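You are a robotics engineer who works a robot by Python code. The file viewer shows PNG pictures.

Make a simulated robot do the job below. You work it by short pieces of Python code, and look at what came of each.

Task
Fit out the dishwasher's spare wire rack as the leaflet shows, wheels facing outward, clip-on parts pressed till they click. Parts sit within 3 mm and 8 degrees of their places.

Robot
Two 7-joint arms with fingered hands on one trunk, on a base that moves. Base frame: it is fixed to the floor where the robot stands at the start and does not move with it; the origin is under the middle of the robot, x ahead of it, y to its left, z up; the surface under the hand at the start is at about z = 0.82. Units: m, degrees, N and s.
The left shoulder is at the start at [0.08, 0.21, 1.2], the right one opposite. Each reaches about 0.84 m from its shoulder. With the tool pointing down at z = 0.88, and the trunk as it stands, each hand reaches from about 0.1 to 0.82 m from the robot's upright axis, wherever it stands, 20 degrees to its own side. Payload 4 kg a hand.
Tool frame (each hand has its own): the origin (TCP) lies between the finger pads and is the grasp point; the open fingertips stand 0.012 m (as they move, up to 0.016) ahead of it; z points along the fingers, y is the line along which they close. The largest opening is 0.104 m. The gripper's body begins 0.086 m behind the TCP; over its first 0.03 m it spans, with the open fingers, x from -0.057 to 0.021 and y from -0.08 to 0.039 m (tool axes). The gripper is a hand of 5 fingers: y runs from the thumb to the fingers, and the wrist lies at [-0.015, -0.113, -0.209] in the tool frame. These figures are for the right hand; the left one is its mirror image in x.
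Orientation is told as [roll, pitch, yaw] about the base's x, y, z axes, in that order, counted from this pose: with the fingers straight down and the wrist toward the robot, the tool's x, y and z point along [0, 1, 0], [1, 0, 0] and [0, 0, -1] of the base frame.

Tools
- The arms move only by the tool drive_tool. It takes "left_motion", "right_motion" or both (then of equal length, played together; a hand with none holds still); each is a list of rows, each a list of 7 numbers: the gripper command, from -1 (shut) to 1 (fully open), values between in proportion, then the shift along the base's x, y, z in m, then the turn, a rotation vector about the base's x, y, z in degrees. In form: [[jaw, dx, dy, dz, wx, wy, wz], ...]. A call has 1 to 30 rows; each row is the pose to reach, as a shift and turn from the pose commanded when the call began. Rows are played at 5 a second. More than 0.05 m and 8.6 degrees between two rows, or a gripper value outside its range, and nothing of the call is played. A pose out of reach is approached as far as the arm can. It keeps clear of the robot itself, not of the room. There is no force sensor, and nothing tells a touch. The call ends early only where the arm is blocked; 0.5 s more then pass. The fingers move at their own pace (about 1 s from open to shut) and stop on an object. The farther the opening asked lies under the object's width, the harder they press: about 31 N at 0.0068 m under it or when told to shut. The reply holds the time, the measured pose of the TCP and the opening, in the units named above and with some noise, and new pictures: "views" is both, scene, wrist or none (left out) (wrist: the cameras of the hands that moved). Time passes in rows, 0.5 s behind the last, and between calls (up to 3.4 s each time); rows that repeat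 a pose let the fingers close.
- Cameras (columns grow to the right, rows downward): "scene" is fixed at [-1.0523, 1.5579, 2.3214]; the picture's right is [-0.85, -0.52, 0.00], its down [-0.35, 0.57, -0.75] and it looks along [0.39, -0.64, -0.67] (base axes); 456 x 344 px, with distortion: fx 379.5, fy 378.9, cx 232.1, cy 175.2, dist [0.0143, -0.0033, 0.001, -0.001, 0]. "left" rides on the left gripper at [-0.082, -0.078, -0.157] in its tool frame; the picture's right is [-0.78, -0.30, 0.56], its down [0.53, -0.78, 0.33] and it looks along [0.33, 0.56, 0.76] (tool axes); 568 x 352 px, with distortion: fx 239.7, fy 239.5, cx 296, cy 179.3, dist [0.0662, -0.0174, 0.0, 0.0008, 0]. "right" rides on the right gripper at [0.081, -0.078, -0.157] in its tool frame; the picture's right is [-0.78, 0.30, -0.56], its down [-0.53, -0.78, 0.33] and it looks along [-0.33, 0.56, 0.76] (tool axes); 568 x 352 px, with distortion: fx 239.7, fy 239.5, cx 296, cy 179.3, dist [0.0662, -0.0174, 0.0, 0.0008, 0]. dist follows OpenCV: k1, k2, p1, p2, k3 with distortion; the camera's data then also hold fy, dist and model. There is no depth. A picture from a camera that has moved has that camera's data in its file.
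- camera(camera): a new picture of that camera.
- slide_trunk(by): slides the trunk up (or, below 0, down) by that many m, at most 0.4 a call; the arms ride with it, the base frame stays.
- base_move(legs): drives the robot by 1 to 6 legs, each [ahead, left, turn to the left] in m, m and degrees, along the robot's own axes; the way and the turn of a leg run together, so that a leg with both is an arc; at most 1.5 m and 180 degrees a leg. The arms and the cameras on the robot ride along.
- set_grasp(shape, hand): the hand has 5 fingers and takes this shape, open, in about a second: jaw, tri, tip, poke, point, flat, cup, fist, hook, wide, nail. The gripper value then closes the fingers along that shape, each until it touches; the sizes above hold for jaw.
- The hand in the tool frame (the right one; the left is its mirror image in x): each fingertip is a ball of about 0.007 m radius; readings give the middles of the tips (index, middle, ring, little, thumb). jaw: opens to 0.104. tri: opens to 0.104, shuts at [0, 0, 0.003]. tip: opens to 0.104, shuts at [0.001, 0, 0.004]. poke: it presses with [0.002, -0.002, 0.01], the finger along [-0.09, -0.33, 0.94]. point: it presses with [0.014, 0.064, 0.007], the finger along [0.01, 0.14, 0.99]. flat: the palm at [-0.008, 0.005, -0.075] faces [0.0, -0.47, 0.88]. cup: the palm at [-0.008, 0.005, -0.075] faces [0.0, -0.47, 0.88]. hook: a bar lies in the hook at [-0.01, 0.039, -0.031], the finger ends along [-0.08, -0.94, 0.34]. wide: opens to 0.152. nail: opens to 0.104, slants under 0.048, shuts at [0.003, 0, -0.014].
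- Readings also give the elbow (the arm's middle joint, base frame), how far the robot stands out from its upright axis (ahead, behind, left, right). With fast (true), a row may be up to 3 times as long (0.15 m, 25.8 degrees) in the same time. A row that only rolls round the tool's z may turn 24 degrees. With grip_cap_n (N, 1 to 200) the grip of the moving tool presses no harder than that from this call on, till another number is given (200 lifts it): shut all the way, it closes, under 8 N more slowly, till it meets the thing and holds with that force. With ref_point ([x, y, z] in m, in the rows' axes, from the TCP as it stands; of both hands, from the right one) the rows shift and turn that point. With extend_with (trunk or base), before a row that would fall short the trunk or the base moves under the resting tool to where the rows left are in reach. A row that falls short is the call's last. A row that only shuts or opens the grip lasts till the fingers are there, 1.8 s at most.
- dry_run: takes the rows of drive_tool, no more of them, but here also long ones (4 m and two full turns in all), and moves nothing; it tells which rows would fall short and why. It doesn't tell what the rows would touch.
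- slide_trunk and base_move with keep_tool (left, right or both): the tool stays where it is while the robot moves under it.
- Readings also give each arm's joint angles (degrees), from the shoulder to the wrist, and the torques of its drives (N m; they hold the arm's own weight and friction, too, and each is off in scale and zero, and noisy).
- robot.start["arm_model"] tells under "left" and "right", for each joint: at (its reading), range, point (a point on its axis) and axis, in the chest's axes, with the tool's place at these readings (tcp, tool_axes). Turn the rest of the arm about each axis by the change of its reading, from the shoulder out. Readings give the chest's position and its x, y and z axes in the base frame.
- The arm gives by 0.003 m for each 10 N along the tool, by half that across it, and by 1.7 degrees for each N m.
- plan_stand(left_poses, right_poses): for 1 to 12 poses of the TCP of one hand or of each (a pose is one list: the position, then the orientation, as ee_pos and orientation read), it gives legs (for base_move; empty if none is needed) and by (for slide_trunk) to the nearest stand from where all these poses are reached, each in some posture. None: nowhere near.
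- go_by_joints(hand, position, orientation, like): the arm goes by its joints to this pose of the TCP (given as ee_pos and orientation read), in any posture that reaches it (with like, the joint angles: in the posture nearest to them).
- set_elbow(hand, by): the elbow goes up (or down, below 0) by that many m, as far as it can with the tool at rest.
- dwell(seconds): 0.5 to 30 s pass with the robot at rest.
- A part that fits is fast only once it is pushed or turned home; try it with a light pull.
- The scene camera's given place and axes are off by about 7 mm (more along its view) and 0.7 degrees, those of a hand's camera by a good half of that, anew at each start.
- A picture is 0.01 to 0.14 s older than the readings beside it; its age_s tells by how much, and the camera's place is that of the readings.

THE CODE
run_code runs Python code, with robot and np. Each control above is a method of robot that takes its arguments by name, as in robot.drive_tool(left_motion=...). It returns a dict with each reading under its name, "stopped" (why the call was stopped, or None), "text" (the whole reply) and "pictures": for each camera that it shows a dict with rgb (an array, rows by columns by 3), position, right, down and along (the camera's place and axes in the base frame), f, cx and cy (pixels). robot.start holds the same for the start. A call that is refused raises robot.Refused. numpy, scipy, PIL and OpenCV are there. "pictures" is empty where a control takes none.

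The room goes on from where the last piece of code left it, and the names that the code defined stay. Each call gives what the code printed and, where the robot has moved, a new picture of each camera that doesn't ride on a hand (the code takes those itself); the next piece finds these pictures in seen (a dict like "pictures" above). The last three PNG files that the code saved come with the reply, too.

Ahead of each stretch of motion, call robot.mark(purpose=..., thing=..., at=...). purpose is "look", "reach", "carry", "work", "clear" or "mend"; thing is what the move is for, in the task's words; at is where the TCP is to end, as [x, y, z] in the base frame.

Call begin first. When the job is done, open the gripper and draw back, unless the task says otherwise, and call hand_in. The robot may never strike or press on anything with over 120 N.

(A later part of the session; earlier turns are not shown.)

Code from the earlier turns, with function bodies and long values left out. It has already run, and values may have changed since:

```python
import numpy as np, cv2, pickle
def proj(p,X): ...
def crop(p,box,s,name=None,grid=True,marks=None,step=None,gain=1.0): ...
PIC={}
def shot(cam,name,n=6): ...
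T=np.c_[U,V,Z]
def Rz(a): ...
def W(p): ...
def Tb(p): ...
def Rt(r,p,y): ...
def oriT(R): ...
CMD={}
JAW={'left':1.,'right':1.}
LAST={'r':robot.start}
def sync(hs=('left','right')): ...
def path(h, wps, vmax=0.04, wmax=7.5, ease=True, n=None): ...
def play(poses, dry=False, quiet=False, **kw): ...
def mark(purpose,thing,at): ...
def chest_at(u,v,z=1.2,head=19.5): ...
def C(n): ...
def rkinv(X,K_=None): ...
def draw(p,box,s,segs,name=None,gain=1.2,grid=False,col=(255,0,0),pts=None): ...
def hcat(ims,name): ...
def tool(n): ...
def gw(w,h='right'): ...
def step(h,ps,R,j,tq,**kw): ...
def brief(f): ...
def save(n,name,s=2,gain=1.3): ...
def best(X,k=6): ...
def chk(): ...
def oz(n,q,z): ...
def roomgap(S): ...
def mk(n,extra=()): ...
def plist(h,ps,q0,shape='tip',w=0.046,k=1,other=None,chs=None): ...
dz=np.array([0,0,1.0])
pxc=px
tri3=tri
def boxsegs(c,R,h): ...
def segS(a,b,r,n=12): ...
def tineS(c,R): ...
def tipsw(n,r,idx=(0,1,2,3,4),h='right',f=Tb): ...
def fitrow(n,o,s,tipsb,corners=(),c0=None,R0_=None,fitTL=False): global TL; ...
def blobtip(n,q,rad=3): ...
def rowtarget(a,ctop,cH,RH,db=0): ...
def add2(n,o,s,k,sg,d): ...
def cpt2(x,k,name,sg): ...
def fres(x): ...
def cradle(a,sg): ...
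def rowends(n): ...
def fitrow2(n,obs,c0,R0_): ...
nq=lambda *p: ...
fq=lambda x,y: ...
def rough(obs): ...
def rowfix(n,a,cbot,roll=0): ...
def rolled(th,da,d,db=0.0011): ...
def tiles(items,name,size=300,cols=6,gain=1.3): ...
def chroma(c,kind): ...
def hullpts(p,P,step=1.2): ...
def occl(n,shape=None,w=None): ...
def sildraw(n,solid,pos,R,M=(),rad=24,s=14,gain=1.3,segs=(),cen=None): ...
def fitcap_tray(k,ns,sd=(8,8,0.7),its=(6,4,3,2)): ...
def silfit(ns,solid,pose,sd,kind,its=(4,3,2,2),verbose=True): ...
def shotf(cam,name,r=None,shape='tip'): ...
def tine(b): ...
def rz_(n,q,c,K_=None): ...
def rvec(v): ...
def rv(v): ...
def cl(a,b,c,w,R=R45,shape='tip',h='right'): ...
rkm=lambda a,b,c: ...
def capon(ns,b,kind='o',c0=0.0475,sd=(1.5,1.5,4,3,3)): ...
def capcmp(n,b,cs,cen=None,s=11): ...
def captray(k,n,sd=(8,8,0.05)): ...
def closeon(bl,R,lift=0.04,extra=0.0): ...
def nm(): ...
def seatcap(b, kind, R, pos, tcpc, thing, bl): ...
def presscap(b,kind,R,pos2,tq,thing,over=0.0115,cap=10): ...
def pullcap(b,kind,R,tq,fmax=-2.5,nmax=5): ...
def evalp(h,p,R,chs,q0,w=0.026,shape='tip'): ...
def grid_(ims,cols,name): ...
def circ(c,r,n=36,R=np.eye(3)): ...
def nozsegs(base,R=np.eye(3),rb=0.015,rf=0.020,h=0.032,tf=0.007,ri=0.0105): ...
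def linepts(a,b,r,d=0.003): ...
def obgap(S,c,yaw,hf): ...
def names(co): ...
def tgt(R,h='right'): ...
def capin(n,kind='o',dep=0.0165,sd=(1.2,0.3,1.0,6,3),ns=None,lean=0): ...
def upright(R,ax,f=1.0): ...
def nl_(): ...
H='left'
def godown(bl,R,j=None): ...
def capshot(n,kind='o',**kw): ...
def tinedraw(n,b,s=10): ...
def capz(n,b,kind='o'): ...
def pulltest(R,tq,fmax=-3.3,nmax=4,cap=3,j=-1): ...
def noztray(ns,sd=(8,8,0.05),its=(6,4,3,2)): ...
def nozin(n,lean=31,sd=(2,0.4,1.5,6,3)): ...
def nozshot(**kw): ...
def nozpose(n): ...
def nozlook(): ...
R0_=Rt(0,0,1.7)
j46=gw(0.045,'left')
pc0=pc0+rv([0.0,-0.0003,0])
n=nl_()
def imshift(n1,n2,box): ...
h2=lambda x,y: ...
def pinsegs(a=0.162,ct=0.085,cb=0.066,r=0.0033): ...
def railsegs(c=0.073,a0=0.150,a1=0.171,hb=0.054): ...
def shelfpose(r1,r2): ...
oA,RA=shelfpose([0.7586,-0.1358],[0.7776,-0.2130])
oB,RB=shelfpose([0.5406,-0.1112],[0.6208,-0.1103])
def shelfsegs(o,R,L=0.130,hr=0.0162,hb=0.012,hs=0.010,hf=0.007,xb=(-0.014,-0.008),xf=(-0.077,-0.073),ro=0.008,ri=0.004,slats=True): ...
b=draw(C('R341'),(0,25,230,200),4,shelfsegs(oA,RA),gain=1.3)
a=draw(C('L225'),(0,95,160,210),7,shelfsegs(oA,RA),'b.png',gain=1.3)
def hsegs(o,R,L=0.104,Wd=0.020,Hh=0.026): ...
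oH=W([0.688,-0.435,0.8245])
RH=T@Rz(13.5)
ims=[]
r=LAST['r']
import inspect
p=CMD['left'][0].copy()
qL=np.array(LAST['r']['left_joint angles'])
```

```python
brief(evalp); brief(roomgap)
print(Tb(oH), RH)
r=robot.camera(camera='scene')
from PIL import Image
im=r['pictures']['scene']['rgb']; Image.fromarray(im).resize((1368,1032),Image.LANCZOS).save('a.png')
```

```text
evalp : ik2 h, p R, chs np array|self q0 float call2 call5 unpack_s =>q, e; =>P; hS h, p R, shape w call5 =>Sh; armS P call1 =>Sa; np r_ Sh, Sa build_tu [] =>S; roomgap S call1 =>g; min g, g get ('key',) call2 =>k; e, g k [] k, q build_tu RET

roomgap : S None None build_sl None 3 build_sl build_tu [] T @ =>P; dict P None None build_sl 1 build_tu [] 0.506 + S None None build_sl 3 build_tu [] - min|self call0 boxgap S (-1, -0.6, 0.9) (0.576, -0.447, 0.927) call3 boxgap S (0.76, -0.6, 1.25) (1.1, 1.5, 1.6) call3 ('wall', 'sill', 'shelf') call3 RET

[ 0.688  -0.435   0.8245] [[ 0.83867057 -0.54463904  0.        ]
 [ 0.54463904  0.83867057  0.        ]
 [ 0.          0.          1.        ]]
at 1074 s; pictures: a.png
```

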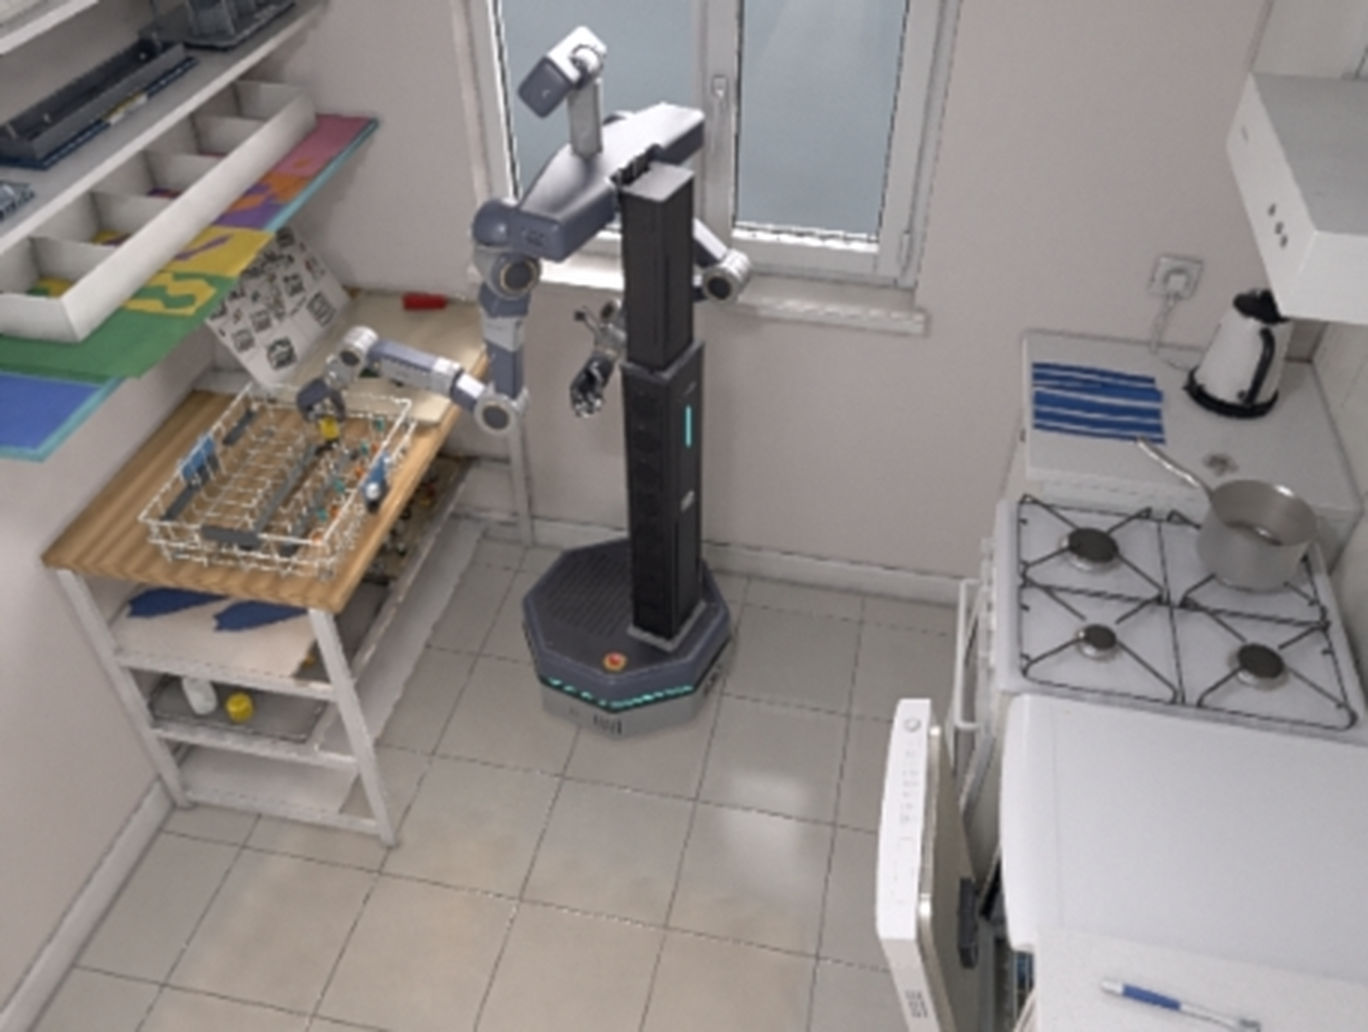

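```python
from scipy.spatial.transform import Rotation as Rot
def leanY(R,deg):
    return Rot.from_rotvec(R[:,1]*np.radians(deg)).as_matrix()@R
R76=Rt(0,0,-76.5)
print(T.T@R76, T.T@leanY(R76,20))
pH=oH+dz*0.016
for zc in (1.29,1.22,1.15,1.1):
  for ln in (0,10,20,30):
    for rl in (0,10):
        R=leanY(R76,ln)
        R=Rot.from_rotvec(RH[:,0]*np.radians(-rl)).as_matrix()@R
        chs=chest_at(0.108,-0.089,zc,4.1)
        e,g,k,q=evalp('left',pH,R,chs,qL,0.045,'tri')
        print(zc,ln,rl,'e %.3f g %.3f'%(e,g),k,q.round(0))
```

```text
[[ 0.97236992  0.23344536  0.        ]
 [ 0.23344536 -0.97236992  0.        ]
 [ 0.          0.         -1.        ]] [[ 0.91372884  0.23344536  0.3325701 ]
 [ 0.21936689 -0.97236992  0.07984302]
 [ 0.34202014 -0.         -0.93969262]]
1.29 0 0 e 36.096 g 0.012 wall [-29.  65. -11.   2.  42. -31. -53.]
1.29 0 10 e 24.833 g 0.019 wall [-27.  63.  -2.   2.  52. -28. -70.]
1.29 10 0 e 24.612 g 0.011 wall [-31.  65. -16.   2.  36. -27. -47.]
1.29 10 10 e 11.934 g 0.017 wall [-29.  63.  -5.   2.  47. -22. -66.]
1.29 20 0 e 15.336 g 0.009 wall [-34.  64. -23.   2.  27. -22. -36.]
1.29 20 10 e 1.878 g 0.015 wall [-32.  62. -14.   2.  38. -15. -54.]
1.29 30 0 e 9.262 g 0.008 wall [-36.  63. -35.   2.  13. -19. -17.]
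1.29 30 10 e 0.024 g 0.014 wall [-33.  58. -42.   9.  10. -12.  -4.]
1.22 0 0 e 18.509 g 0.012 wall [-28.  72. -11.   2.  39. -41. -48.]
1.22 0 10 e 4.759 g 0.019 wall [-26.  70.  -4.   2.  46. -38. -61.]
1.22 10 0 e 6.315 g 0.011 wall [-31.  72. -16.   2.  33. -37. -43.]
1.22 10 10 e 0.021 g 0.017 wall [-25.  63. -27.  17.  47. -34. -45.]
1.22 20 0 e 0.026 g 0.009 wall [-31.  68. -29.  11.  28. -36. -31.]
1.22 20 10 e 0.030 g 0.015 wall [-22.  59. -45.  28.  37. -30. -24.]
1.22 30 0 e 0.015 g 0.008 wall [-30.  63. -41.  20.  17. -35. -16.]
1.22 30 10 e 0.008 g 0.014 wall [-23.  56. -47.  32.  13. -29.  -6.]
1.15 0 0 e 7.670 g 0.012 wall [-28.  79. -12.   2.  37. -50. -43.]
1.15 0 10 e 0.021 g 0.019 wall [-23.  69. -17.  17.  48. -49. -46.]
1.15 10 0 e 0.026 g 0.011 wall [-28.  74. -23.  12.  35. -49. -36.]
1.15 10 10 e 0.018 g 0.017 wall [-20.  64. -34.  31.  44. -44. -33.]
1.15 20 0 e 0.013 g 0.009 wall [-27.  69. -35.  25.  29. -49. -26.]
1.15 20 10 e 0.009 g 0.015 wall [-19.  61. -41.  39.  31. -42. -21.]
1.15 30 0 e 0.010 g 0.008 wall [-26.  65. -43.  33.  19. -48. -16.]
1.15 30 10 e 0.006 g 0.014 wall [-20.  59. -47.  43.  16. -40.  -9.]
1.1 0 0 e 3.547 g 0.012 wall [-28.  84. -12.   2.  36. -55. -41.]
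1.1 0 10 e 0.016 g 0.019 wall [-22.  71. -21.  24.  47. -55. -39.]
1.1 10 0 e 0.019 g 0.011 wall [-27.  76. -26.  19.  35. -56. -32.]
1.1 10 10 e 0.012 g 0.017 wall [-18.  68. -39.  36.  46. -50. -27.]
1.1 20 0 e 0.012 g 0.009 wall [-25.  72. -35.  30.  29. -55. -24.]
1.1 20 10 e 0.009 g 0.015 wall [-18.  64. -40.  43.  31. -49. -20.]
1.1 30 0 e 0.009 g 0.008 wall [-25.  68. -42.  37.  21. -54. -17.]
1.1 30 10 e 0.006 g 0.014 wall [-19.  62. -46.  48.  18. -47. -11.]
at 1074 s; pictures: none, as the robot has not moved
```

```python
def Rhand(yaw,lean,roll):
    # hand across a bar: closing axis at table yaw, leaning about closing axis, rolled about the bar
    Rb=Rt(0,0,yaw); ax=Rb[:,0].copy()
    return Rot.from_rotvec(ax*np.radians(-roll)).as_matrix()@leanY(Rb,lean)
RGH=Rhand(-76.5,20,6)
print(T.T@RGH)
pup=pc0+dz*0.17
pmid=W([0.655,-0.30,1.0]); Rmid=Rhand(-62,12,4)
ps=[(pup,R0_)]
CMDsave=CMD['left']
CMD['left']=(pup,R0_)+tuple(CMDsave[2:])
try:
    pp=path('left',[(W([0.665,-0.05,1.0]),Rhand(-22,0,0),-0.3),(pmid,Rmid,-0.3)],0.04)
finally: CMD['left']=CMDsave
print(len(pp))
q=plist('left',[(a[0],a[1]) for a in pp],np.array([52,25,-37,105,12,-87,8.]),'tri',0.04,2)
for zc in (1.29,1.22,1.16):
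    print(zc,evalp('left',pmid-dz*(1.29-zc),Rmid,chest_at(0.108,-0.089,zc,4.1),q,0.04,'tri'))
```

```text
[[ 0.90538297  0.23216653  0.35550018]
 [ 0.25412993 -0.96704318 -0.01566765]
 [ 0.34014652  0.10452846 -0.93454489]]
12
0 [  -0. -198.  171.] room 0.150 tab 0.160 rackH 0.045 wireH 145.700 rackA 0.103  e 0.000 [ 51.  25. -38. 105.  13. -88.   8.]
2 [  -6. -275.  175.] room 0.147 tab 0.165 rackH 0.069 wireH 145.600 rackA 0.098  e 0.000 [ 43.  27. -41. 105.  15. -88.   9.]
4 [ -11. -351.  180.] room 0.142 tab 0.169 rackH 0.128 wireH 144.900 rackA 0.087  e 0.000 [ 34.  32. -44. 102.  18. -87.  11.]
6 [ -16. -428.  180.] room 0.142 tab 0.170 rackH 0.193 wireH 142.200 rackA 0.079  e 0.000 [ 25.  36. -47.  97.  19. -82.  10.]
8 [ -22. -504.  180.] room 0.142 tab 0.169 rackH 0.258 wireH 140.700 rackA 0.083  e 0.001 [ 16.  42. -50.  89.  21. -76.   7.]
10 [ -27. -581.  180.] room 0.143 tab 0.169 rackH 0.321 wireH 140.300 rackA 0.102  e 0.001 [  5.  48. -51.  78.  25. -69.   1.]
11 [ -28. -600.  180.] room 0.144 tab 0.169 rackH 0.332 wireH 140.300 rackA 0.109  e 0.000 [  3.  50. -51.  75.  27. -67.  -0.]
1.29 (np.float64(4.42925962394373e-05), np.float64(0.14373076854090316), 'shelf', array([  2.71900062,  50.78987032, -50.68688526,  74.83823179,  27.09569552, -67.23027853,  -0.64977468]))
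1.22 (np.float64(4.42925962394373e-05), np.float64(0.12824435055043018), 'sill', array([  2.71900062,  50.78987032, -50.68688526,  74.83823179,  27.09569552, -67.23027853,  -0.64977468]))
1.16 (np.float64(4.42925962394373e-05), np.float64(0.12070212705577817), 'sill', array([  2.71900062,  50.78987032, -50.68688526,  74.83823179,  27.09569552, -67.23027853,  -0.64977468]))
at 1074 s; pictures: none, as the robot has not moved
```

```python
mark('clear','nozzle',pup)
p=CMD['left'][0].copy(); p1=p-dz*0.002
rows=[(p1,R0_,-1),(p1,R0_,j46),(p1,R0_,j46),(p1,R0_,j46)]+[(pc0+dz*z,R0_,j46) for z in (0.064,0.08,0.105,0.135,0.16,0.17)]
r=play({'left':rows}); LAST['r']=r
n=nl_(); shot('left',n); print(n)
Image.fromarray(PIC[n]['rgb']).resize((1136,704),Image.LANCZOS).save('a.png')
```

```text
Traceback (most recent call last):
  File "code686", line 4, in <module>
    r=play({'left':rows}); LAST['r']=r
TypeError: 'list' object is not callable
at 1074 s; pictures: none, as the robot has not moved
```

```python
lst=rows
chk()
print(rows)
r=play({'left':lst}); LAST['r']=r
n=nl_(); shot('left',n); print(n)
Image.fromarray(PIC[n]['rgb']).resize((1136,704),Image.LANCZOS).save('a.png')
```

```text
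restored ['rows']
<function rows at 0x7fde3c9c39c0>
t 1076.9 stopped None base [0.1315, -0.0481, 4.1] chest [0.1335, -0.0458, 1.2926]
  left uvz [0.6735 0.1216 0.9932] ori [-0.  -0.1  1.8] err [1.6 0.5 2.8] [ 0.  -0.1  0.1] w 0.044 elb [0.325 0.173 1.014] 
    q [52.9, 25.3, -37.5, 105.8, 12.5, -88.1, 8.1] tq [-1.87, 10.4, 2.14, 3.84, -0.08, 0.63, 0.02]
L236
Traceback (most recent call last):
  File "code687", line 6, in <module>
    Image.fromarray(PIC[n]['rgb']).resize((1136,704),Image.LANCZOS).save('a.png')
    ~~~~~~~~~~~~~~~^^^^^^^^^^^^^^^
TypeError: Cannot handle this data type: (1, 1, 3), <f4
at 1077 s; pictures: scene
```

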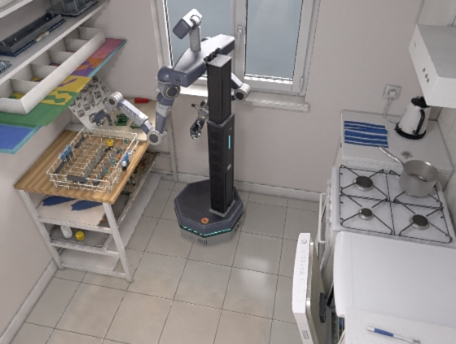

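```python
def u8(n): return np.clip(PIC[n]['rgb'],0,255).astype(np.uint8)
Image.fromarray(u8('L236')).resize((1704,1056),Image.LANCZOS).save('a.png')
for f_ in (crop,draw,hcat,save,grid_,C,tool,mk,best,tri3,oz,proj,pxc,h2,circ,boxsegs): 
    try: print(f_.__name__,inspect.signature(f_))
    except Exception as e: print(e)
```

```text
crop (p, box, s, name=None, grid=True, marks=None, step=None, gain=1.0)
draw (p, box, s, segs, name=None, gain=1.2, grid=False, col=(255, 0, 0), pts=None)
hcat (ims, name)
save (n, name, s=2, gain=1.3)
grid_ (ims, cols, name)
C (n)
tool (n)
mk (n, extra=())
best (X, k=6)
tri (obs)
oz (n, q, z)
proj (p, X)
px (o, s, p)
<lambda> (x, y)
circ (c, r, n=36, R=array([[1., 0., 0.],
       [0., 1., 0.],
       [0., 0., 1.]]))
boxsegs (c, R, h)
at 1077 s; pictures: a.png
```

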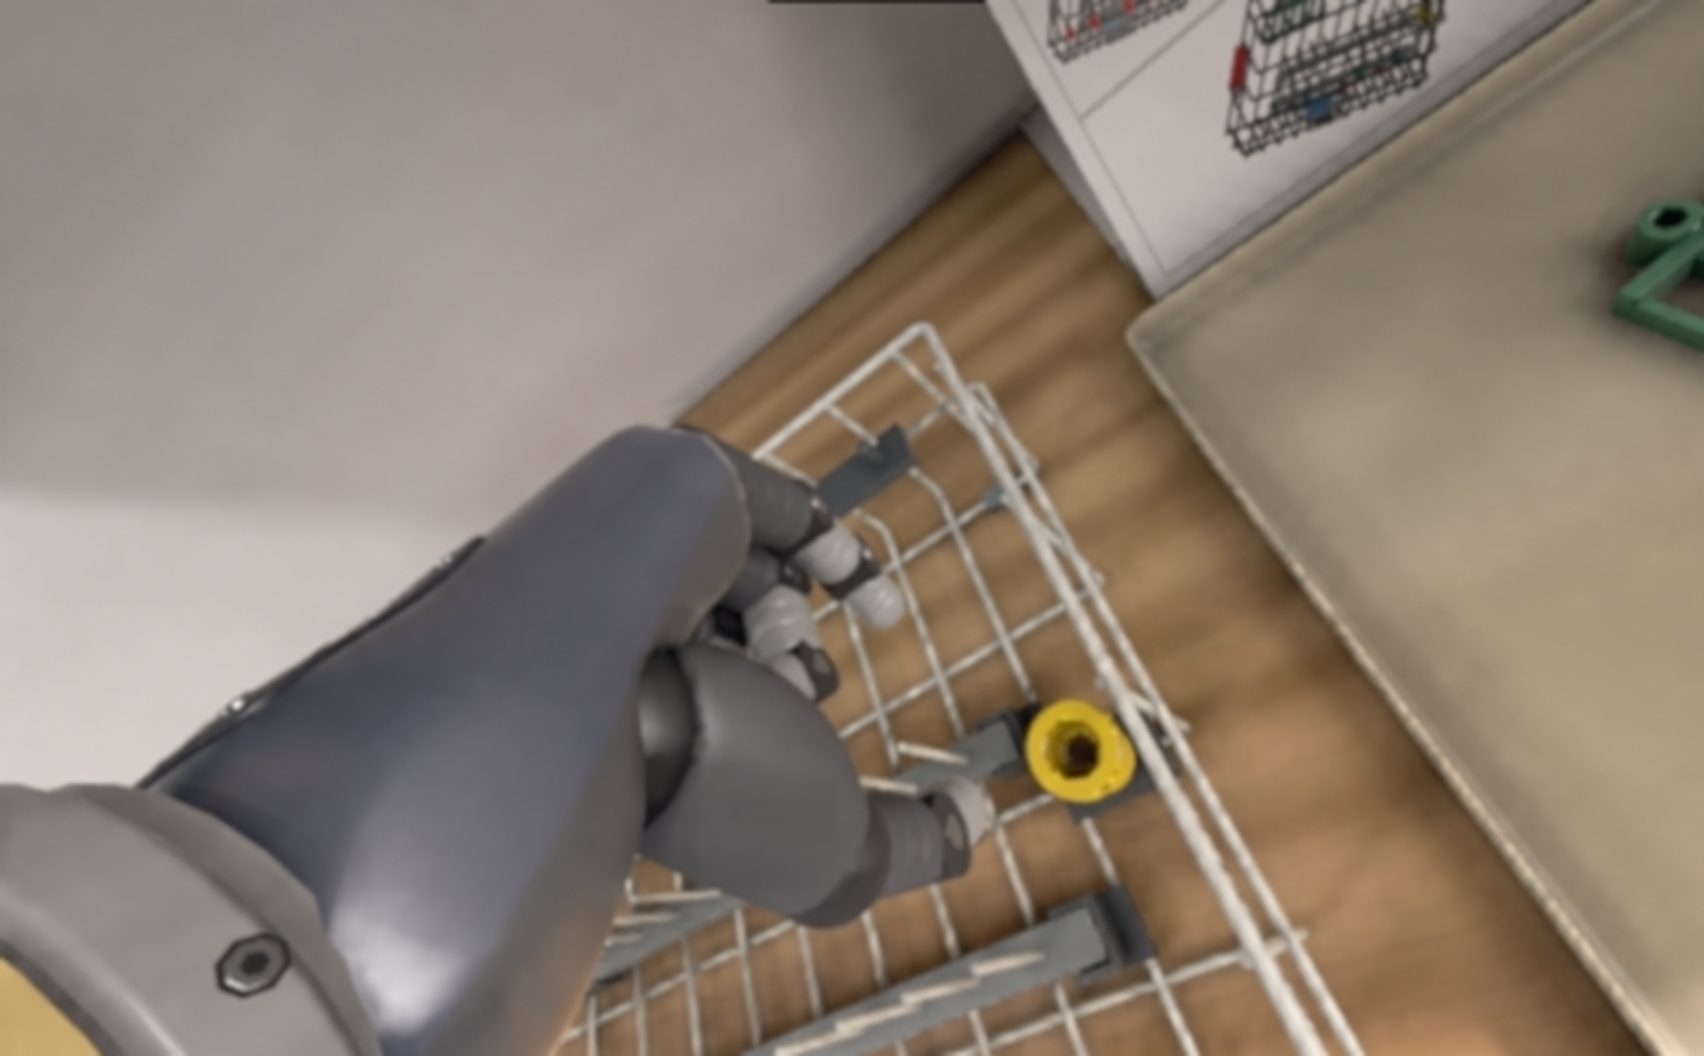

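```python
mark('reach','red handle',pH)
r=robot.set_grasp(shape='tri',hand='left'); sync(); LAST['r']=r
print(r['left_fingertips'],r['left_grip_width'],JAW)
j32=gw(0.032,'left'); print(j32, gw(0.045,'left'))
pp=path('left',[(W([0.665,-0.05,1.0]),Rhand(-22,0,0),j32),(pmid,Rmid,j32)],0.045)
r=play({'left':pp},grip_cap_n=14); LAST['r']=r
print(r['left_fingertips'])
n=nl_(); shot('left',n); print(n)
Image.fromarray(u8(n)).resize((1704,1056),Image.LANCZOS).save('a.png')
```

```text
[[-0.008, 0.0576, 0.0023], [0.0093, 0.056, 0.0043], [0.0258, -0.0075, -0.0557], [0.0361, -0.0077, -0.0613], [0.0002, -0.059, 0.0017]] 0.0944 {'left': -0.13461538461538458, 'right': -0.5384615384615384}
-0.3846153846153846 -0.13461538461538458
t 1083.4 stopped None base [0.1315, -0.0482, 4.1] chest [0.1345, -0.0475, 1.2925]
  left uvz [ 0.6563 -0.3046  1.0016] ori [ 12.   -3.7 -62.1] err [ 1.3 -4.6  1.6] [ 0.3  0.1 -0.1] w 0.0303 elb [0.466 0.057 1.094] 
    q [2.2, 51.3, -51.5, 75.1, 26.8, -67.7, 0.5] tq [-1.89, 15.23, 4.02, 3.87, -0.35, 0.77, 0.04]
[[-0.009, 0.0222, 0.0042], [0.0087, 0.0228, 0.0038], [0.0249, -0.0069, -0.0546], [0.0361, -0.0077, -0.0613], [-0.0001, -0.0242, 0.003]]
L237
at 1083 s; pictures: scene, a.png
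```

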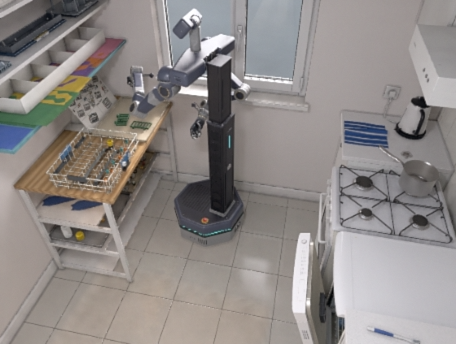

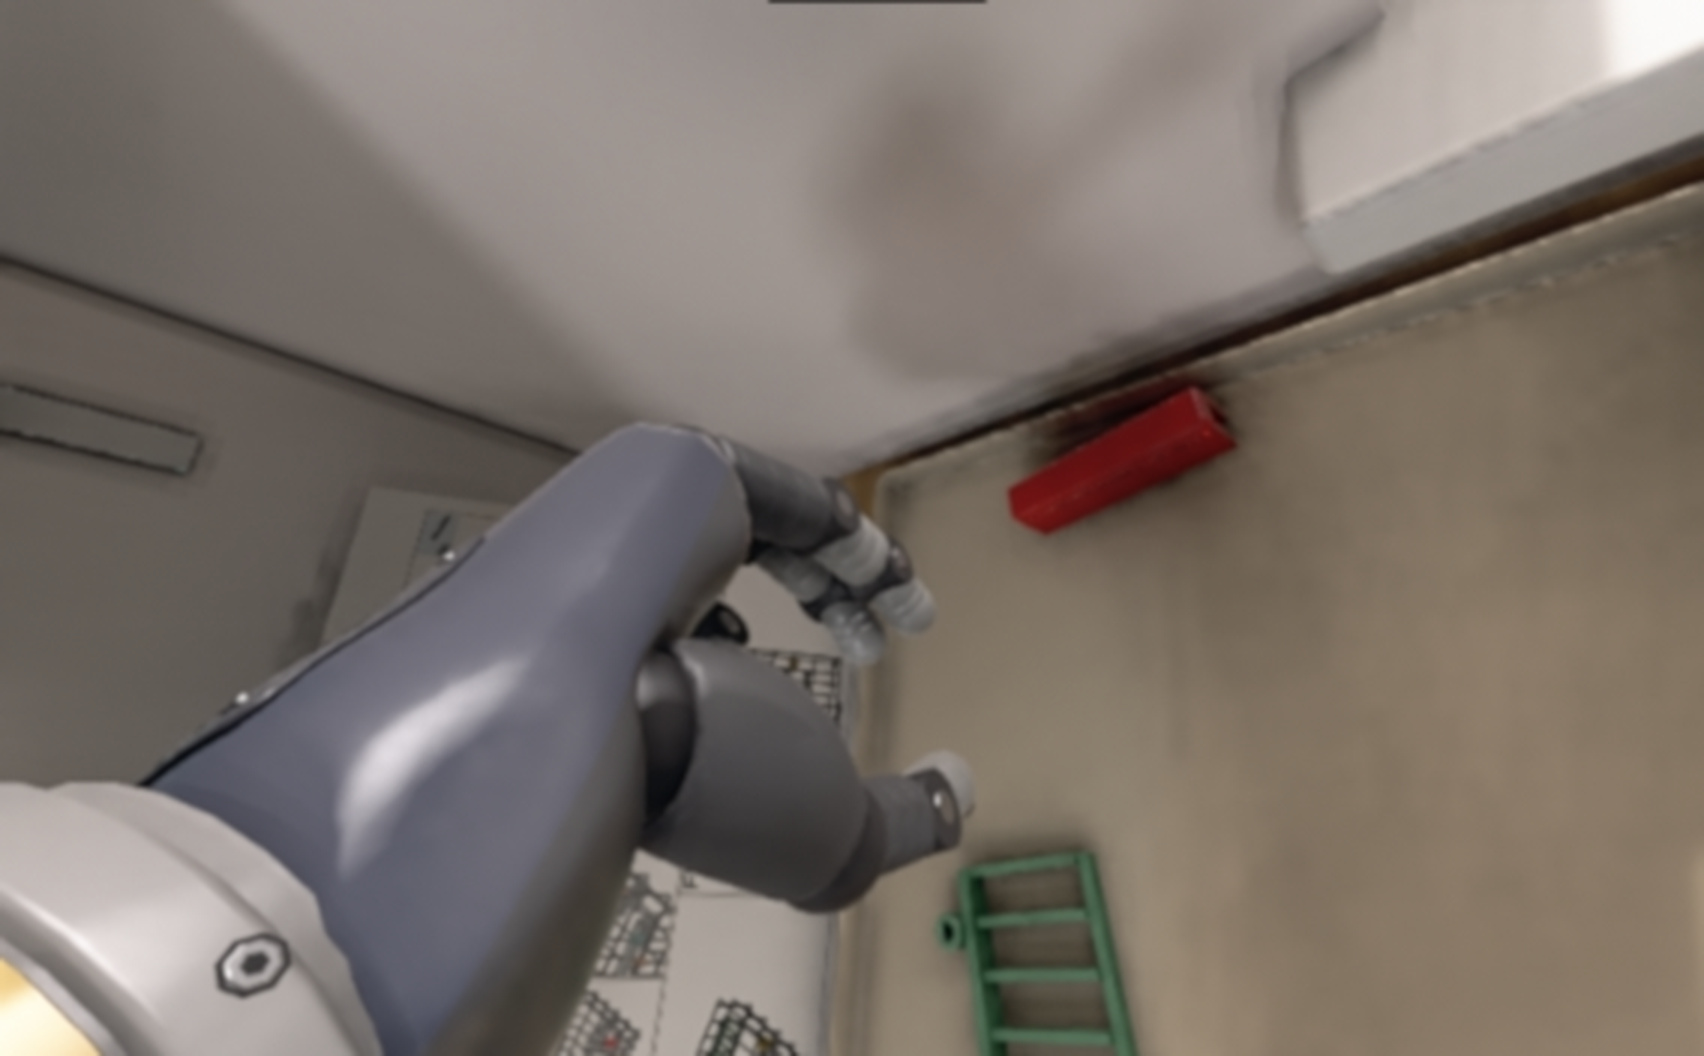

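```python
qL=np.array(r['left_joint angles'])
pA=pH+dz*0.165+W([0,0.012,0])
q=plist('left',[(pmid,Rmid),(pA,RGH)],qL,'tri',0.032)
for zc in (1.25,1.2,1.17):
    plist('left',[(pA-dz*(1.2925-zc),RGH),(pH,RGH)],q,'tri',0.032,chs=chest_at(0.108,-0.089,zc,4.1))
n='L237'
c_=proj(C(n),oH[None]+dz*0.013)[0]; print(c_)
box=(int(c_[0]-60),int(c_[1]-40),int(c_[0]+60),int(c_[1]+40))
im=draw(C(n),box,12,hsegs(oH,RH,0.102),'a.png',col=(0,255,0))
```

```text
0 [ -28. -600.  180.] room 0.144 tab 0.169 rackH 0.332 wireH 142.000 rackA 0.109  e 0.000 [  3.  51. -51.  75.  27. -67.  -0.]
1 [   1. -724.  185.] room 0.031 tab 0.174 rackH 0.412 wireH 162.400 rackA 0.195  e 0.004 [-16.  65. -49.  42.  36. -48. -17.]
0 [   1. -724.  143.] room 0.031 tab 0.131 rackH 0.390 wireH 120.700 rackA 0.160  e 0.000 [-17.  65. -49.  41.  37. -48. -18.]
1 [   1. -736.   20.] room 0.019 tab 0.009 rackH 0.356 wireH 12.600 rackA 0.177  e 0.007 [-28.  63. -45.  14.  44. -26. -30.]
0 [   1. -724.   93.] room 0.031 tab 0.081 rackH 0.368 wireH 72.600 rackA 0.119  e 0.000 [-17.  65. -49.  41.  37. -48. -18.]
1 [   1. -736.   20.] room 0.019 tab 0.009 rackH 0.356 wireH 12.600 rackA 0.126  e 0.002 [-23.  63. -49.  27.  38. -36. -22.]
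0 [   1. -724.   63.] room 0.031 tab 0.051 rackH 0.356 wireH 45.000 rackA 0.096  e 0.000 [-17.  65. -49.  41.  37. -48. -18.]
1 [   1. -736.   20.] room 0.019 tab 0.009 rackH 0.356 wireH 12.600 rackA 0.104  e 0.001 [-21.  64. -49.  32.  37. -40. -20.]
[370.44038285 154.80947783]
at 1083 s; pictures: a.png
```

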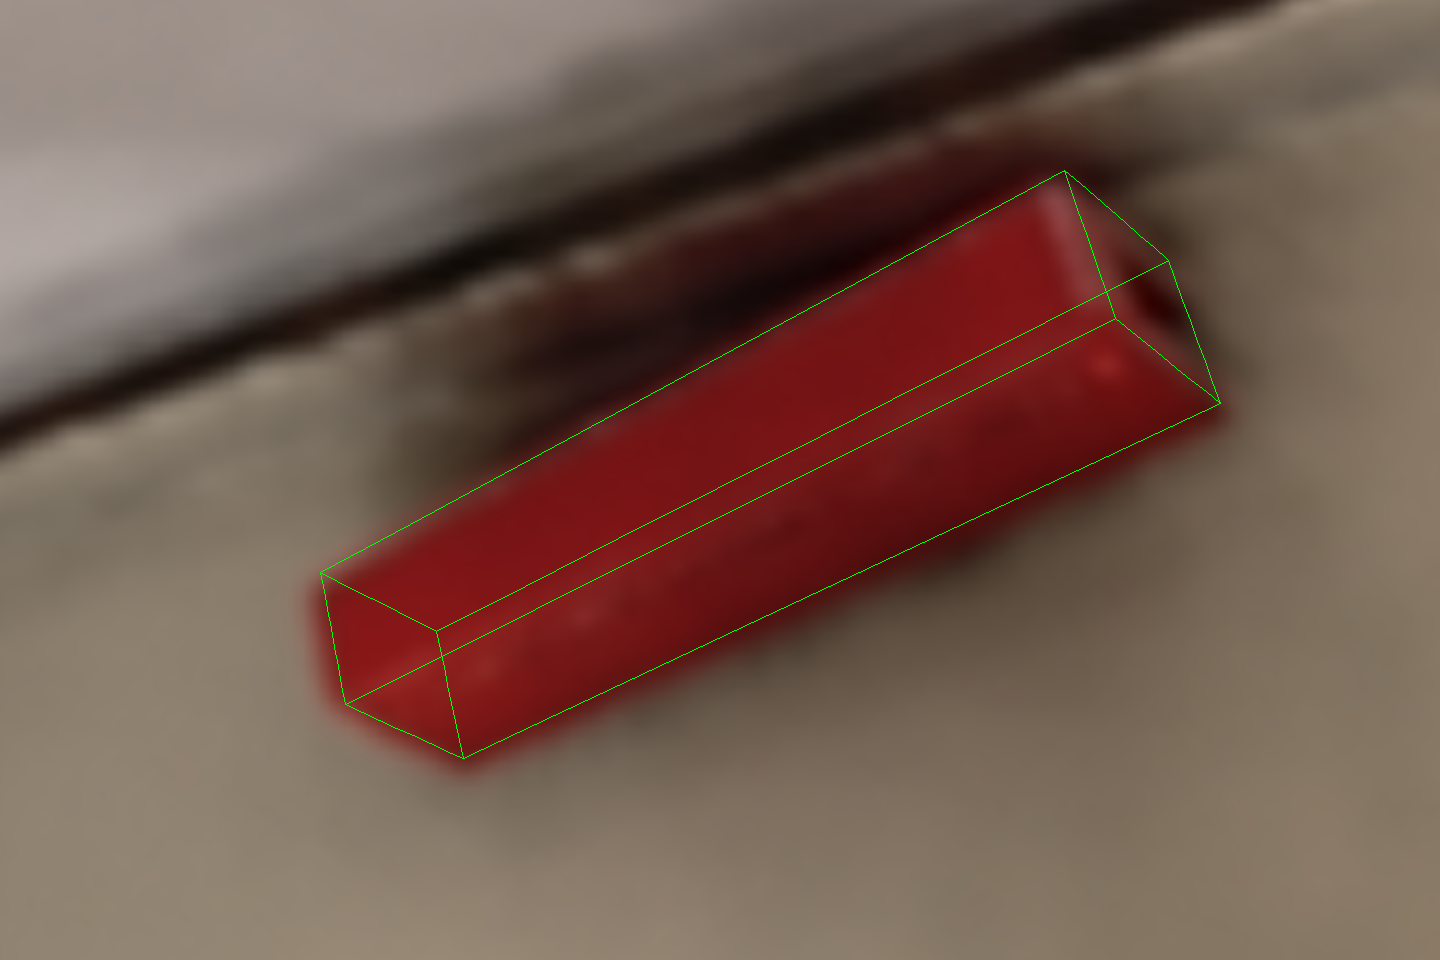

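```python
pp=path('left',[(pA,RGH,j32)],0.04)
r=play({'left':pp}); LAST['r']=r
n=nl_(); shot('left',n); print(n)
r=robot.slide_trunk(by=-0.11); sync(); LAST['r']=r
print(r['stopped'],Tb(np.array(r['left_ee_pos'])),r['chest position'],Tb(CMD['left'][0]),oriT(CMD['left'][1]), Tb(CMD['right'][0]))
n=nl_(); shot('left',n); print(n)
c_=proj(C(n),oH[None]+dz*0.013)[0]; print(c_)
box=(int(c_[0]-100),int(c_[1]-70),int(c_[0]+100),int(c_[1]+70))
im=draw(C(n),box,8,hsegs(oH,RH,0.102),'a.png',col=(0,255,0))
```

```text
t 1085.0 stopped None base [0.1315, -0.0481, 4.1] chest [0.1347, -0.0477, 1.2922]
  left uvz [ 0.6905 -0.4269  1.0068] ori [ 19.9  -5.7 -76.7] err [ 2.5 -3.9  1.3] [ 0.3  0.2 -0.2] w 0.0303 elb [ 0.477 -0.042  1.16 ] 
    q [-16.7, 66.3, -50.5, 40.9, 37.4, -48.2, -17.2] tq [-1.71, 18.51, 2.69, 4.01, -0.23, 0.84, 0.08]
L238
None [ 0.69132536 -0.42727712  0.8982    ] [0.1344, -0.0467, 1.1822] [ 0.69066389 -0.42454229  0.89586337] [ 20.   -5.8 -76.5] [ 0.17295199 -0.10728292  0.71845243]
L239
[351.40922251 225.74383811]
at 1087 s; pictures: scene, a.png
```

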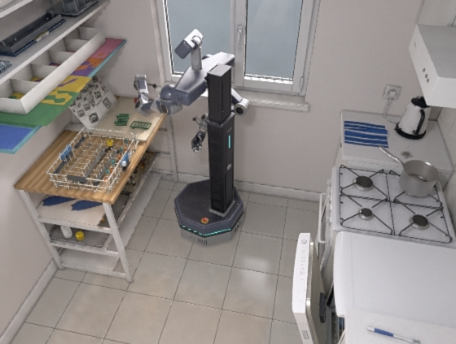

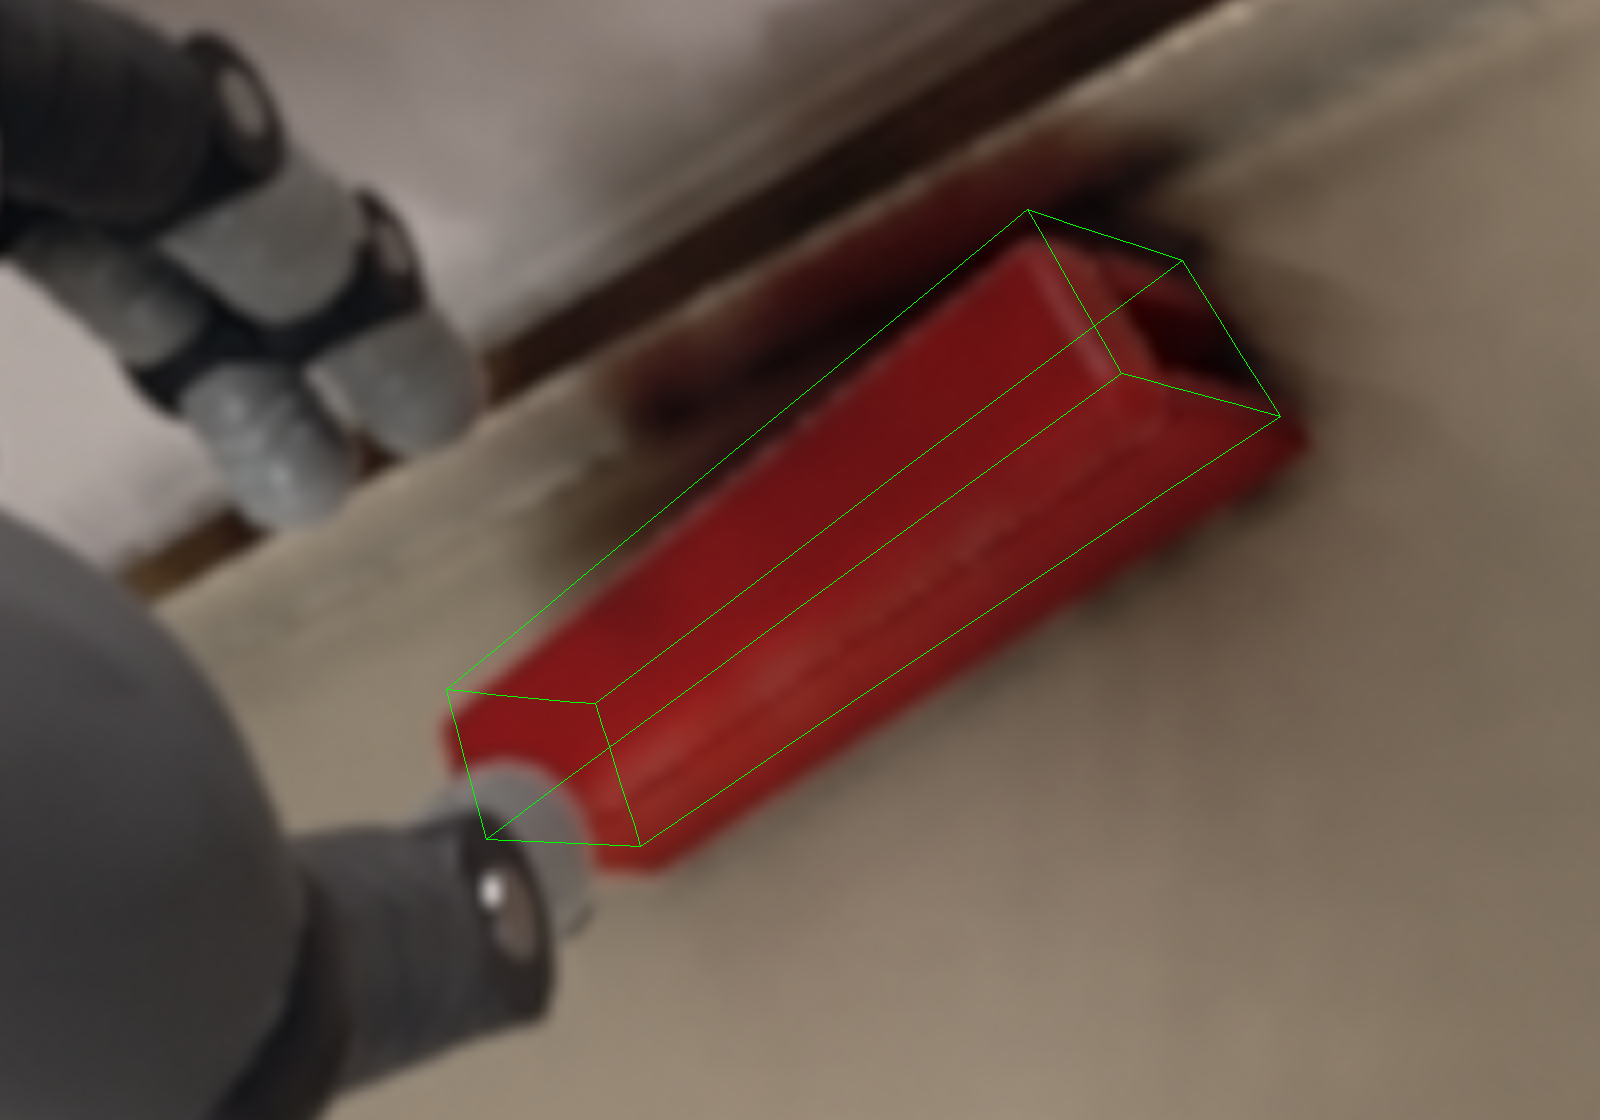

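```python
import cv2
from scipy.optimize import least_squares
from scipy.spatial import ConvexHull
def redcont(n,seed,thr=0.5):
    im=PIC[n]['rgb'].astype(np.float32); s=4
    im=cv2.resize(im,None,fx=s,fy=s,interpolation=cv2.INTER_CUBIC)
    red=im[...,0]-0.5*(im[...,1]+im[...,2])
    x,y=int(seed[0]*s),int(seed[1]*s)
    lv=np.median(red[y-20:y+20,x-20:x+20])
    m=(red>20+(lv-20)*thr*0.85).astype(np.uint8)
    nlab,lab=cv2.connectedComponents(m); m=(lab==lab[y,x]).astype(np.uint8)
    cs,_=cv2.findContours(m,cv2.RETR_EXTERNAL,cv2.CHAIN_APPROX_NONE)
    c=max(cs,key=len)[:,0,:].astype(float)
    return (c+0.5)/s-0.5
def hcorn(o,R,L,Wd,Hh):
    return np.array([o+R@np.array([sx*L/2,sy*Wd/2,sz*Hh]) for sx in(-1,1) for sy in(-1,1) for sz in(0,1)])
def hulld(P2,pts):
    h=ConvexHull(P2); return (pts@h.equations[:,:2].T+h.equations[:,2]).max(1)
CT={}
for n in ('L237','L238','L239'):
    seed=proj(C(n),oH[None]+dz*0.026)[0]; CT[n]=redcont(n,seed)[::4]
def hres(x,ns,dims=None):
    o=W([x[0],x[1],x[2]]); R=T@Rot.from_euler('z',x[3],degrees=True).as_matrix()
    d=dims if dims is not None else x[4:7]
    return np.concatenate([hulld(proj(C(n),hcorn(o,R,*d)),CT[n]) for n in ns])
for ns in (['L237'],['L238'],['L239']):
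    s_=least_squares(lambda y:hres([y[0],y[1],0.8245,y[2]],ns,(0.102,0.020,0.026)),[0.688,-0.435,13.5],loss='cauchy',f_scale=0.5,x_scale=[.001,.001,1])
    print(ns,s_.x.round(4),np.median(np.abs(s_.fun)))
s_=least_squares(lambda y:hres([y[0],y[1],0.8245,y[2],y[3],y[4],y[5]],['L237','L238','L239']),[0.688,-0.433,13.5,.102,.02,.026],loss='cauchy',f_scale=0.5,x_scale=[.001,.001,1,.001,.001,.001])
print(s_.x.round(4),np.median(np.abs(s_.fun)))
s_=least_squares(lambda y:hres([y[0],y[1],0.8245,y[2],y[3],y[4],y[5]],['L239']),[0.688,-0.433,13.5,.102,.02,.026],loss='cauchy',f_scale=0.5,x_scale=[.001,.001,1,.001,.001,.001])
print(s_.x.round(4),np.median(np.abs(s_.fun)))
print(tipsw('L239',r,(0,1,4),h='left'))
ims=[]
for n in ('L238','L239'):
    c_=proj(C(n),oH[None]+dz*0.013)[0]; w_=60 if n=='L238' else 90
    box=(int(c_[0]-w_),int(c_[1]-w_*0.7),int(c_[0]+w_),int(c_[1]+w_*0.7))
    y=s_.x; o=W([y[0],y[1],0.8245]); R=T@Rot.from_euler('z',y[2],degrees=True).as_matrix()
    rim=[(W([0.6,-0.467,0.841]),W([0.8,-0.467,0.841])),(W([0.6,-0.467,0.8245]),W([0.8,-0.467,0.8245])),(W([0.6,-0.506,0.82]),W([0.8,-0.506,0.82]))]
    ims.append(draw(C(n),box,int(900/(2*w_)),list(hsegs(o,R,*y[3:6]))+rim,col=(0,255,0)))
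hcat(ims,'a.png')
```

```text
['L237'] [ 0.6899 -0.4337 13.8817] 0.31974227324527504
Traceback (most recent call last):
  File "code692", line 27, in <module>
    s_=least_squares(lambda y:hres([y[0],y[1],0.8245,y[2]],ns,(0.102,0.020,0.026)),[0.688,-0.435,13.5],loss='cauchy',f_scale=0.5,x_scale=[.001,.001,1])
  File "code692", line 27, in <lambda>
    s_=least_squares(lambda y:hres([y[0],y[1],0.8245,y[2]],ns,(0.102,0.020,0.026)),[0.688,-0.435,13.5],loss='cauchy',f_scale=0.5,x_scale=[.001,.001,1])
                              ~~~~^^^^^^^^^^^^^^^^^^^^^^^^^^^^^^^^^^^^^^^^^^^^^^^^
  File "code692", line 25, in hres
    return np.concatenate([hulld(proj(C(n),hcorn(o,R,*d)),CT[n]) for n in ns])
                           ~~~~~^^^^^^^^^^^^^^^^^^^^^^^^^^^^^^^^
  File "code692", line 18, in hulld
    h=ConvexHull(P2); return (pts@h.equations[:,:2].T+h.equations[:,2]).max(1)
scipy.spatial._qhull.QhullError: QH6421 qhull internal error (qh_maxsimplex): qh.MAXwidth required for qh_maxsimplex.  Used to estimate determinate

While executing:  | qhull i Qt
Options selected for Qhull 2020.2.r 2020/08/31:
  run-id 1787875537  incidence  Qtriangulate  _pre-merge  _zero-centrum
  _max-width  0  Error-roundoff 8.6e-12  _one-merge 4.3e-11
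  _near-inside 2.1e-10  Visible-distance 1.7e-11  U-max-coplanar 1.7e-11
  Width-outside 3.4e-11  _wide-facet 1e-10  _maxoutside 5.1e-11

A Qhull internal error has occurred.  Please send the input and output to
qhull_bug@qhull.org. If you can duplicate the error with logging ('T4z'), please
include the log file.
at 1087 s; pictures: none, as the robot has not moved
```

```python
print({k:(len(v),v.min(0),v.max(0)) for k,v in CT.items()})
def hfit(ns,dims=(0.102,0.020,0.026),free=False):
    if not free:
        s_=least_squares(lambda y:hres([0.688+y[0]/1000,-0.433+y[1]/1000,0.8245,13.5+y[2]],ns,dims),[0.1,0.1,0.1],loss='soft_l1',f_scale=0.5,bounds=(-10,10))
        return s_.x+[688,-433,13.5],np.median(np.abs(s_.fun))
    s_=least_squares(lambda y:hres([0.688+y[0]/1000,-0.433+y[1]/1000,0.8245,13.5+y[2]],ns,np.array(dims)+y[3:]/1000),np.full(6,0.1),loss='cauchy',f_scale=0.5,bounds=(-10,10))
    return s_.x+np.r_[688,-433,13.5,np.array(dims)*1000],np.median(np.abs(s_.fun))
for ns in (['L237'],['L238'],['L239']): print(ns,hfit(ns))
print(hfit(['L237','L238','L239'],free=True)); y,_=hfit(['L239'],free=True); print(y)
print(tipsw('L239',r,(0,1,4),h='left'))
ims=[]
y,_=hfit(['L239'])
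for n in ('L238','L239'):
    c_=proj(C(n),oH[None]+dz*0.013)[0]; w_=60 if n=='L238' else 90
    box=(int(c_[0]-w_),int(c_[1]-w_*0.7),int(c_[0]+w_),int(c_[1]+w_*0.7))
    o=W([y[0]/1000,y[1]/1000,0.8245]); R=T@Rot.from_euler('z',y[2],degrees=True).as_matrix()
    rim=[(W([0.6,-0.467,0.841]),W([0.8,-0.467,0.841])),(W([0.6,-0.467,0.8245]),W([0.8,-0.467,0.8245])),(W([0.6,-0.506,0.82]),W([0.8,-0.506,0.82]))]
    ims.append(draw(C(n),box,int(900/(2*w_)),list(hsegs(o,R,0.102))+rim,col=(0,255,0)))
hcat(ims,'a.png')
```

```text
{'L237': (165, array([335.375, 129.125]), array([410.125, 177.375])), 'L238': (206, array([374.625, 206.125]), array([470.625, 265.625])), 'L239': (238, array([305.875, 185.125]), array([411.375, 263.875]))}
['L237'] (array([ 690.10861926, -433.66168969,   13.90435319]), np.float64(0.33332982560978053))
['L238'] (array([ 689.92547819, -432.6390324 ,   13.4961559 ]), np.float64(0.16851507240923524))
['L239'] (array([ 689.03234855, -431.27773849,   13.49411815]), np.float64(0.5770336872188011))
(array([ 691.25340684, -432.7747514 ,   13.57797618,  102.93225188,   21.09332037,   23.04765198]), np.float64(0.4538739757652479))
[ 687.52325649 -431.35126407   13.82660946   99.59312989   20.4228889    26.74960772]
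[[689.2, -448.4, 891.1], [705.2, -444.4, 897.6], [686.0, -401.2, 890.6]]
None
at 1087 s; pictures: a.png
```

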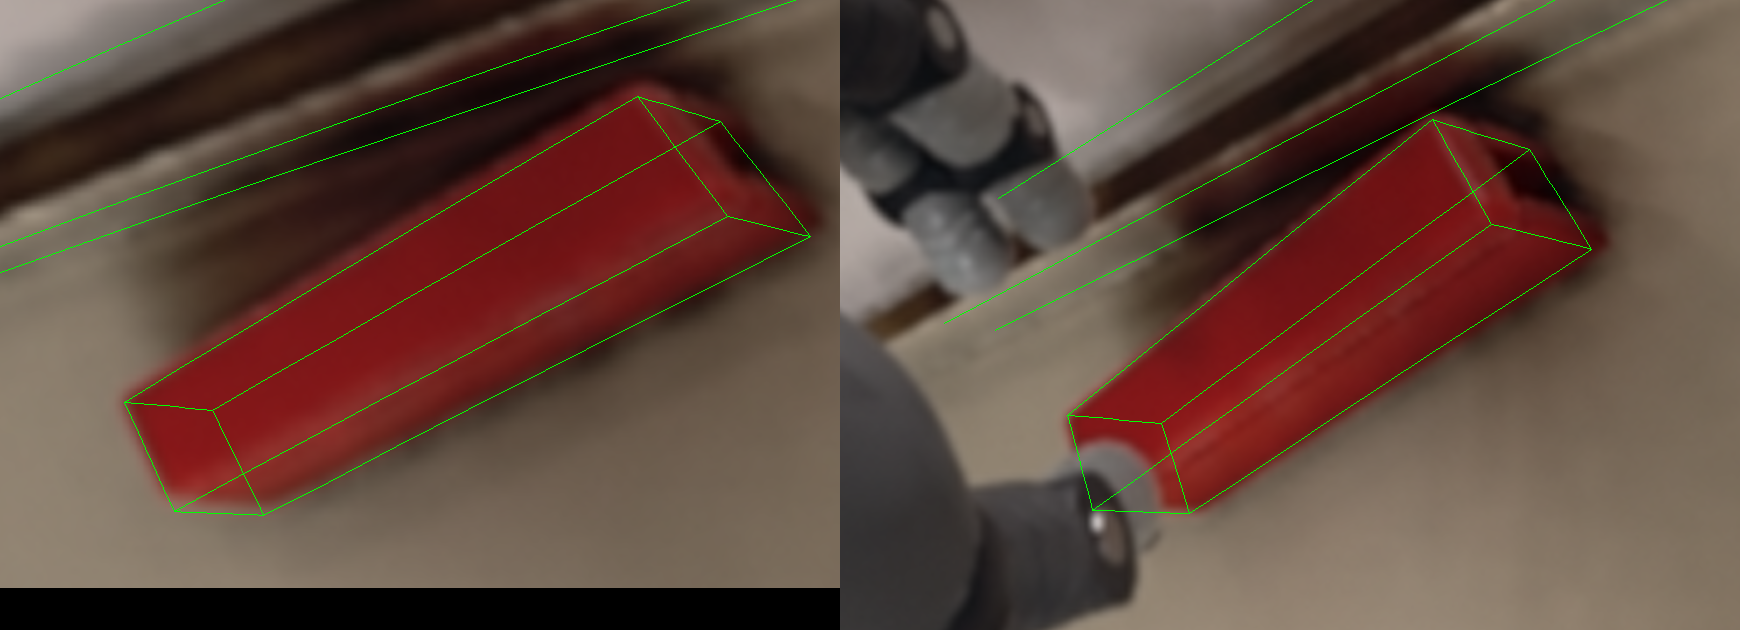

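```python
oH=W([0.6885,-0.4315,0.8245]); RH=T@Rot.from_euler('z',13.6,degrees=True).as_matrix()
p0=CMD['left'][0].copy(); tqL=np.array(r['left_joint torques'])
pG=p0+W([-0.0031,-0.0067,-0.0525])
lst=[(p0+W([-0.002,-0.0045,-0.008]),RGH,j32),(p0+W([-0.0031,-0.0067,-0.02]),RGH,j32),(p0+W([-0.0031,-0.0067,-0.032]),RGH,j32),(pG+dz*0.011,RGH,j32)]
r=play({'left':lst}); LAST['r']=r
n=nl_(); shot('left',n); print(n)
tipsw(n,r,(0,1,4),h='left')
c_=proj(C(n),oH[None]+dz*0.013)[0]; print(c_)
box=(int(c_[0]-100),int(c_[1]-70),int(c_[0]+100),int(c_[1]+70))
im=draw(C(n),box,8,hsegs(oH,RH,0.1),'a.png',col=(0,255,0))
```

```text
t 1088.5 stopped None base [0.1315, -0.0481, 4.1] chest [0.1346, -0.0468, 1.1821]
  left uvz [ 0.688  -0.4322  0.8547] ori [ 19.9  -5.7 -76.6] err [ 0.4 -1.   0.3] [ 0.3  0.2 -0.1] w 0.0303 elb [ 0.47  -0.045  1.041] 
    q [-19.2, 64.1, -50.9, 35.3, 37.0, -42.0, -17.8] tq [-1.93, 18.73, 2.49, 3.81, -0.18, 0.79, 0.07]
L240
[[687.0, -455.7, 849.5], [703.1, -451.8, 856.0], [683.8, -408.5, 849.0]]
[316.54893538 233.99810173]
at 1089 s; pictures: scene, a.png
```

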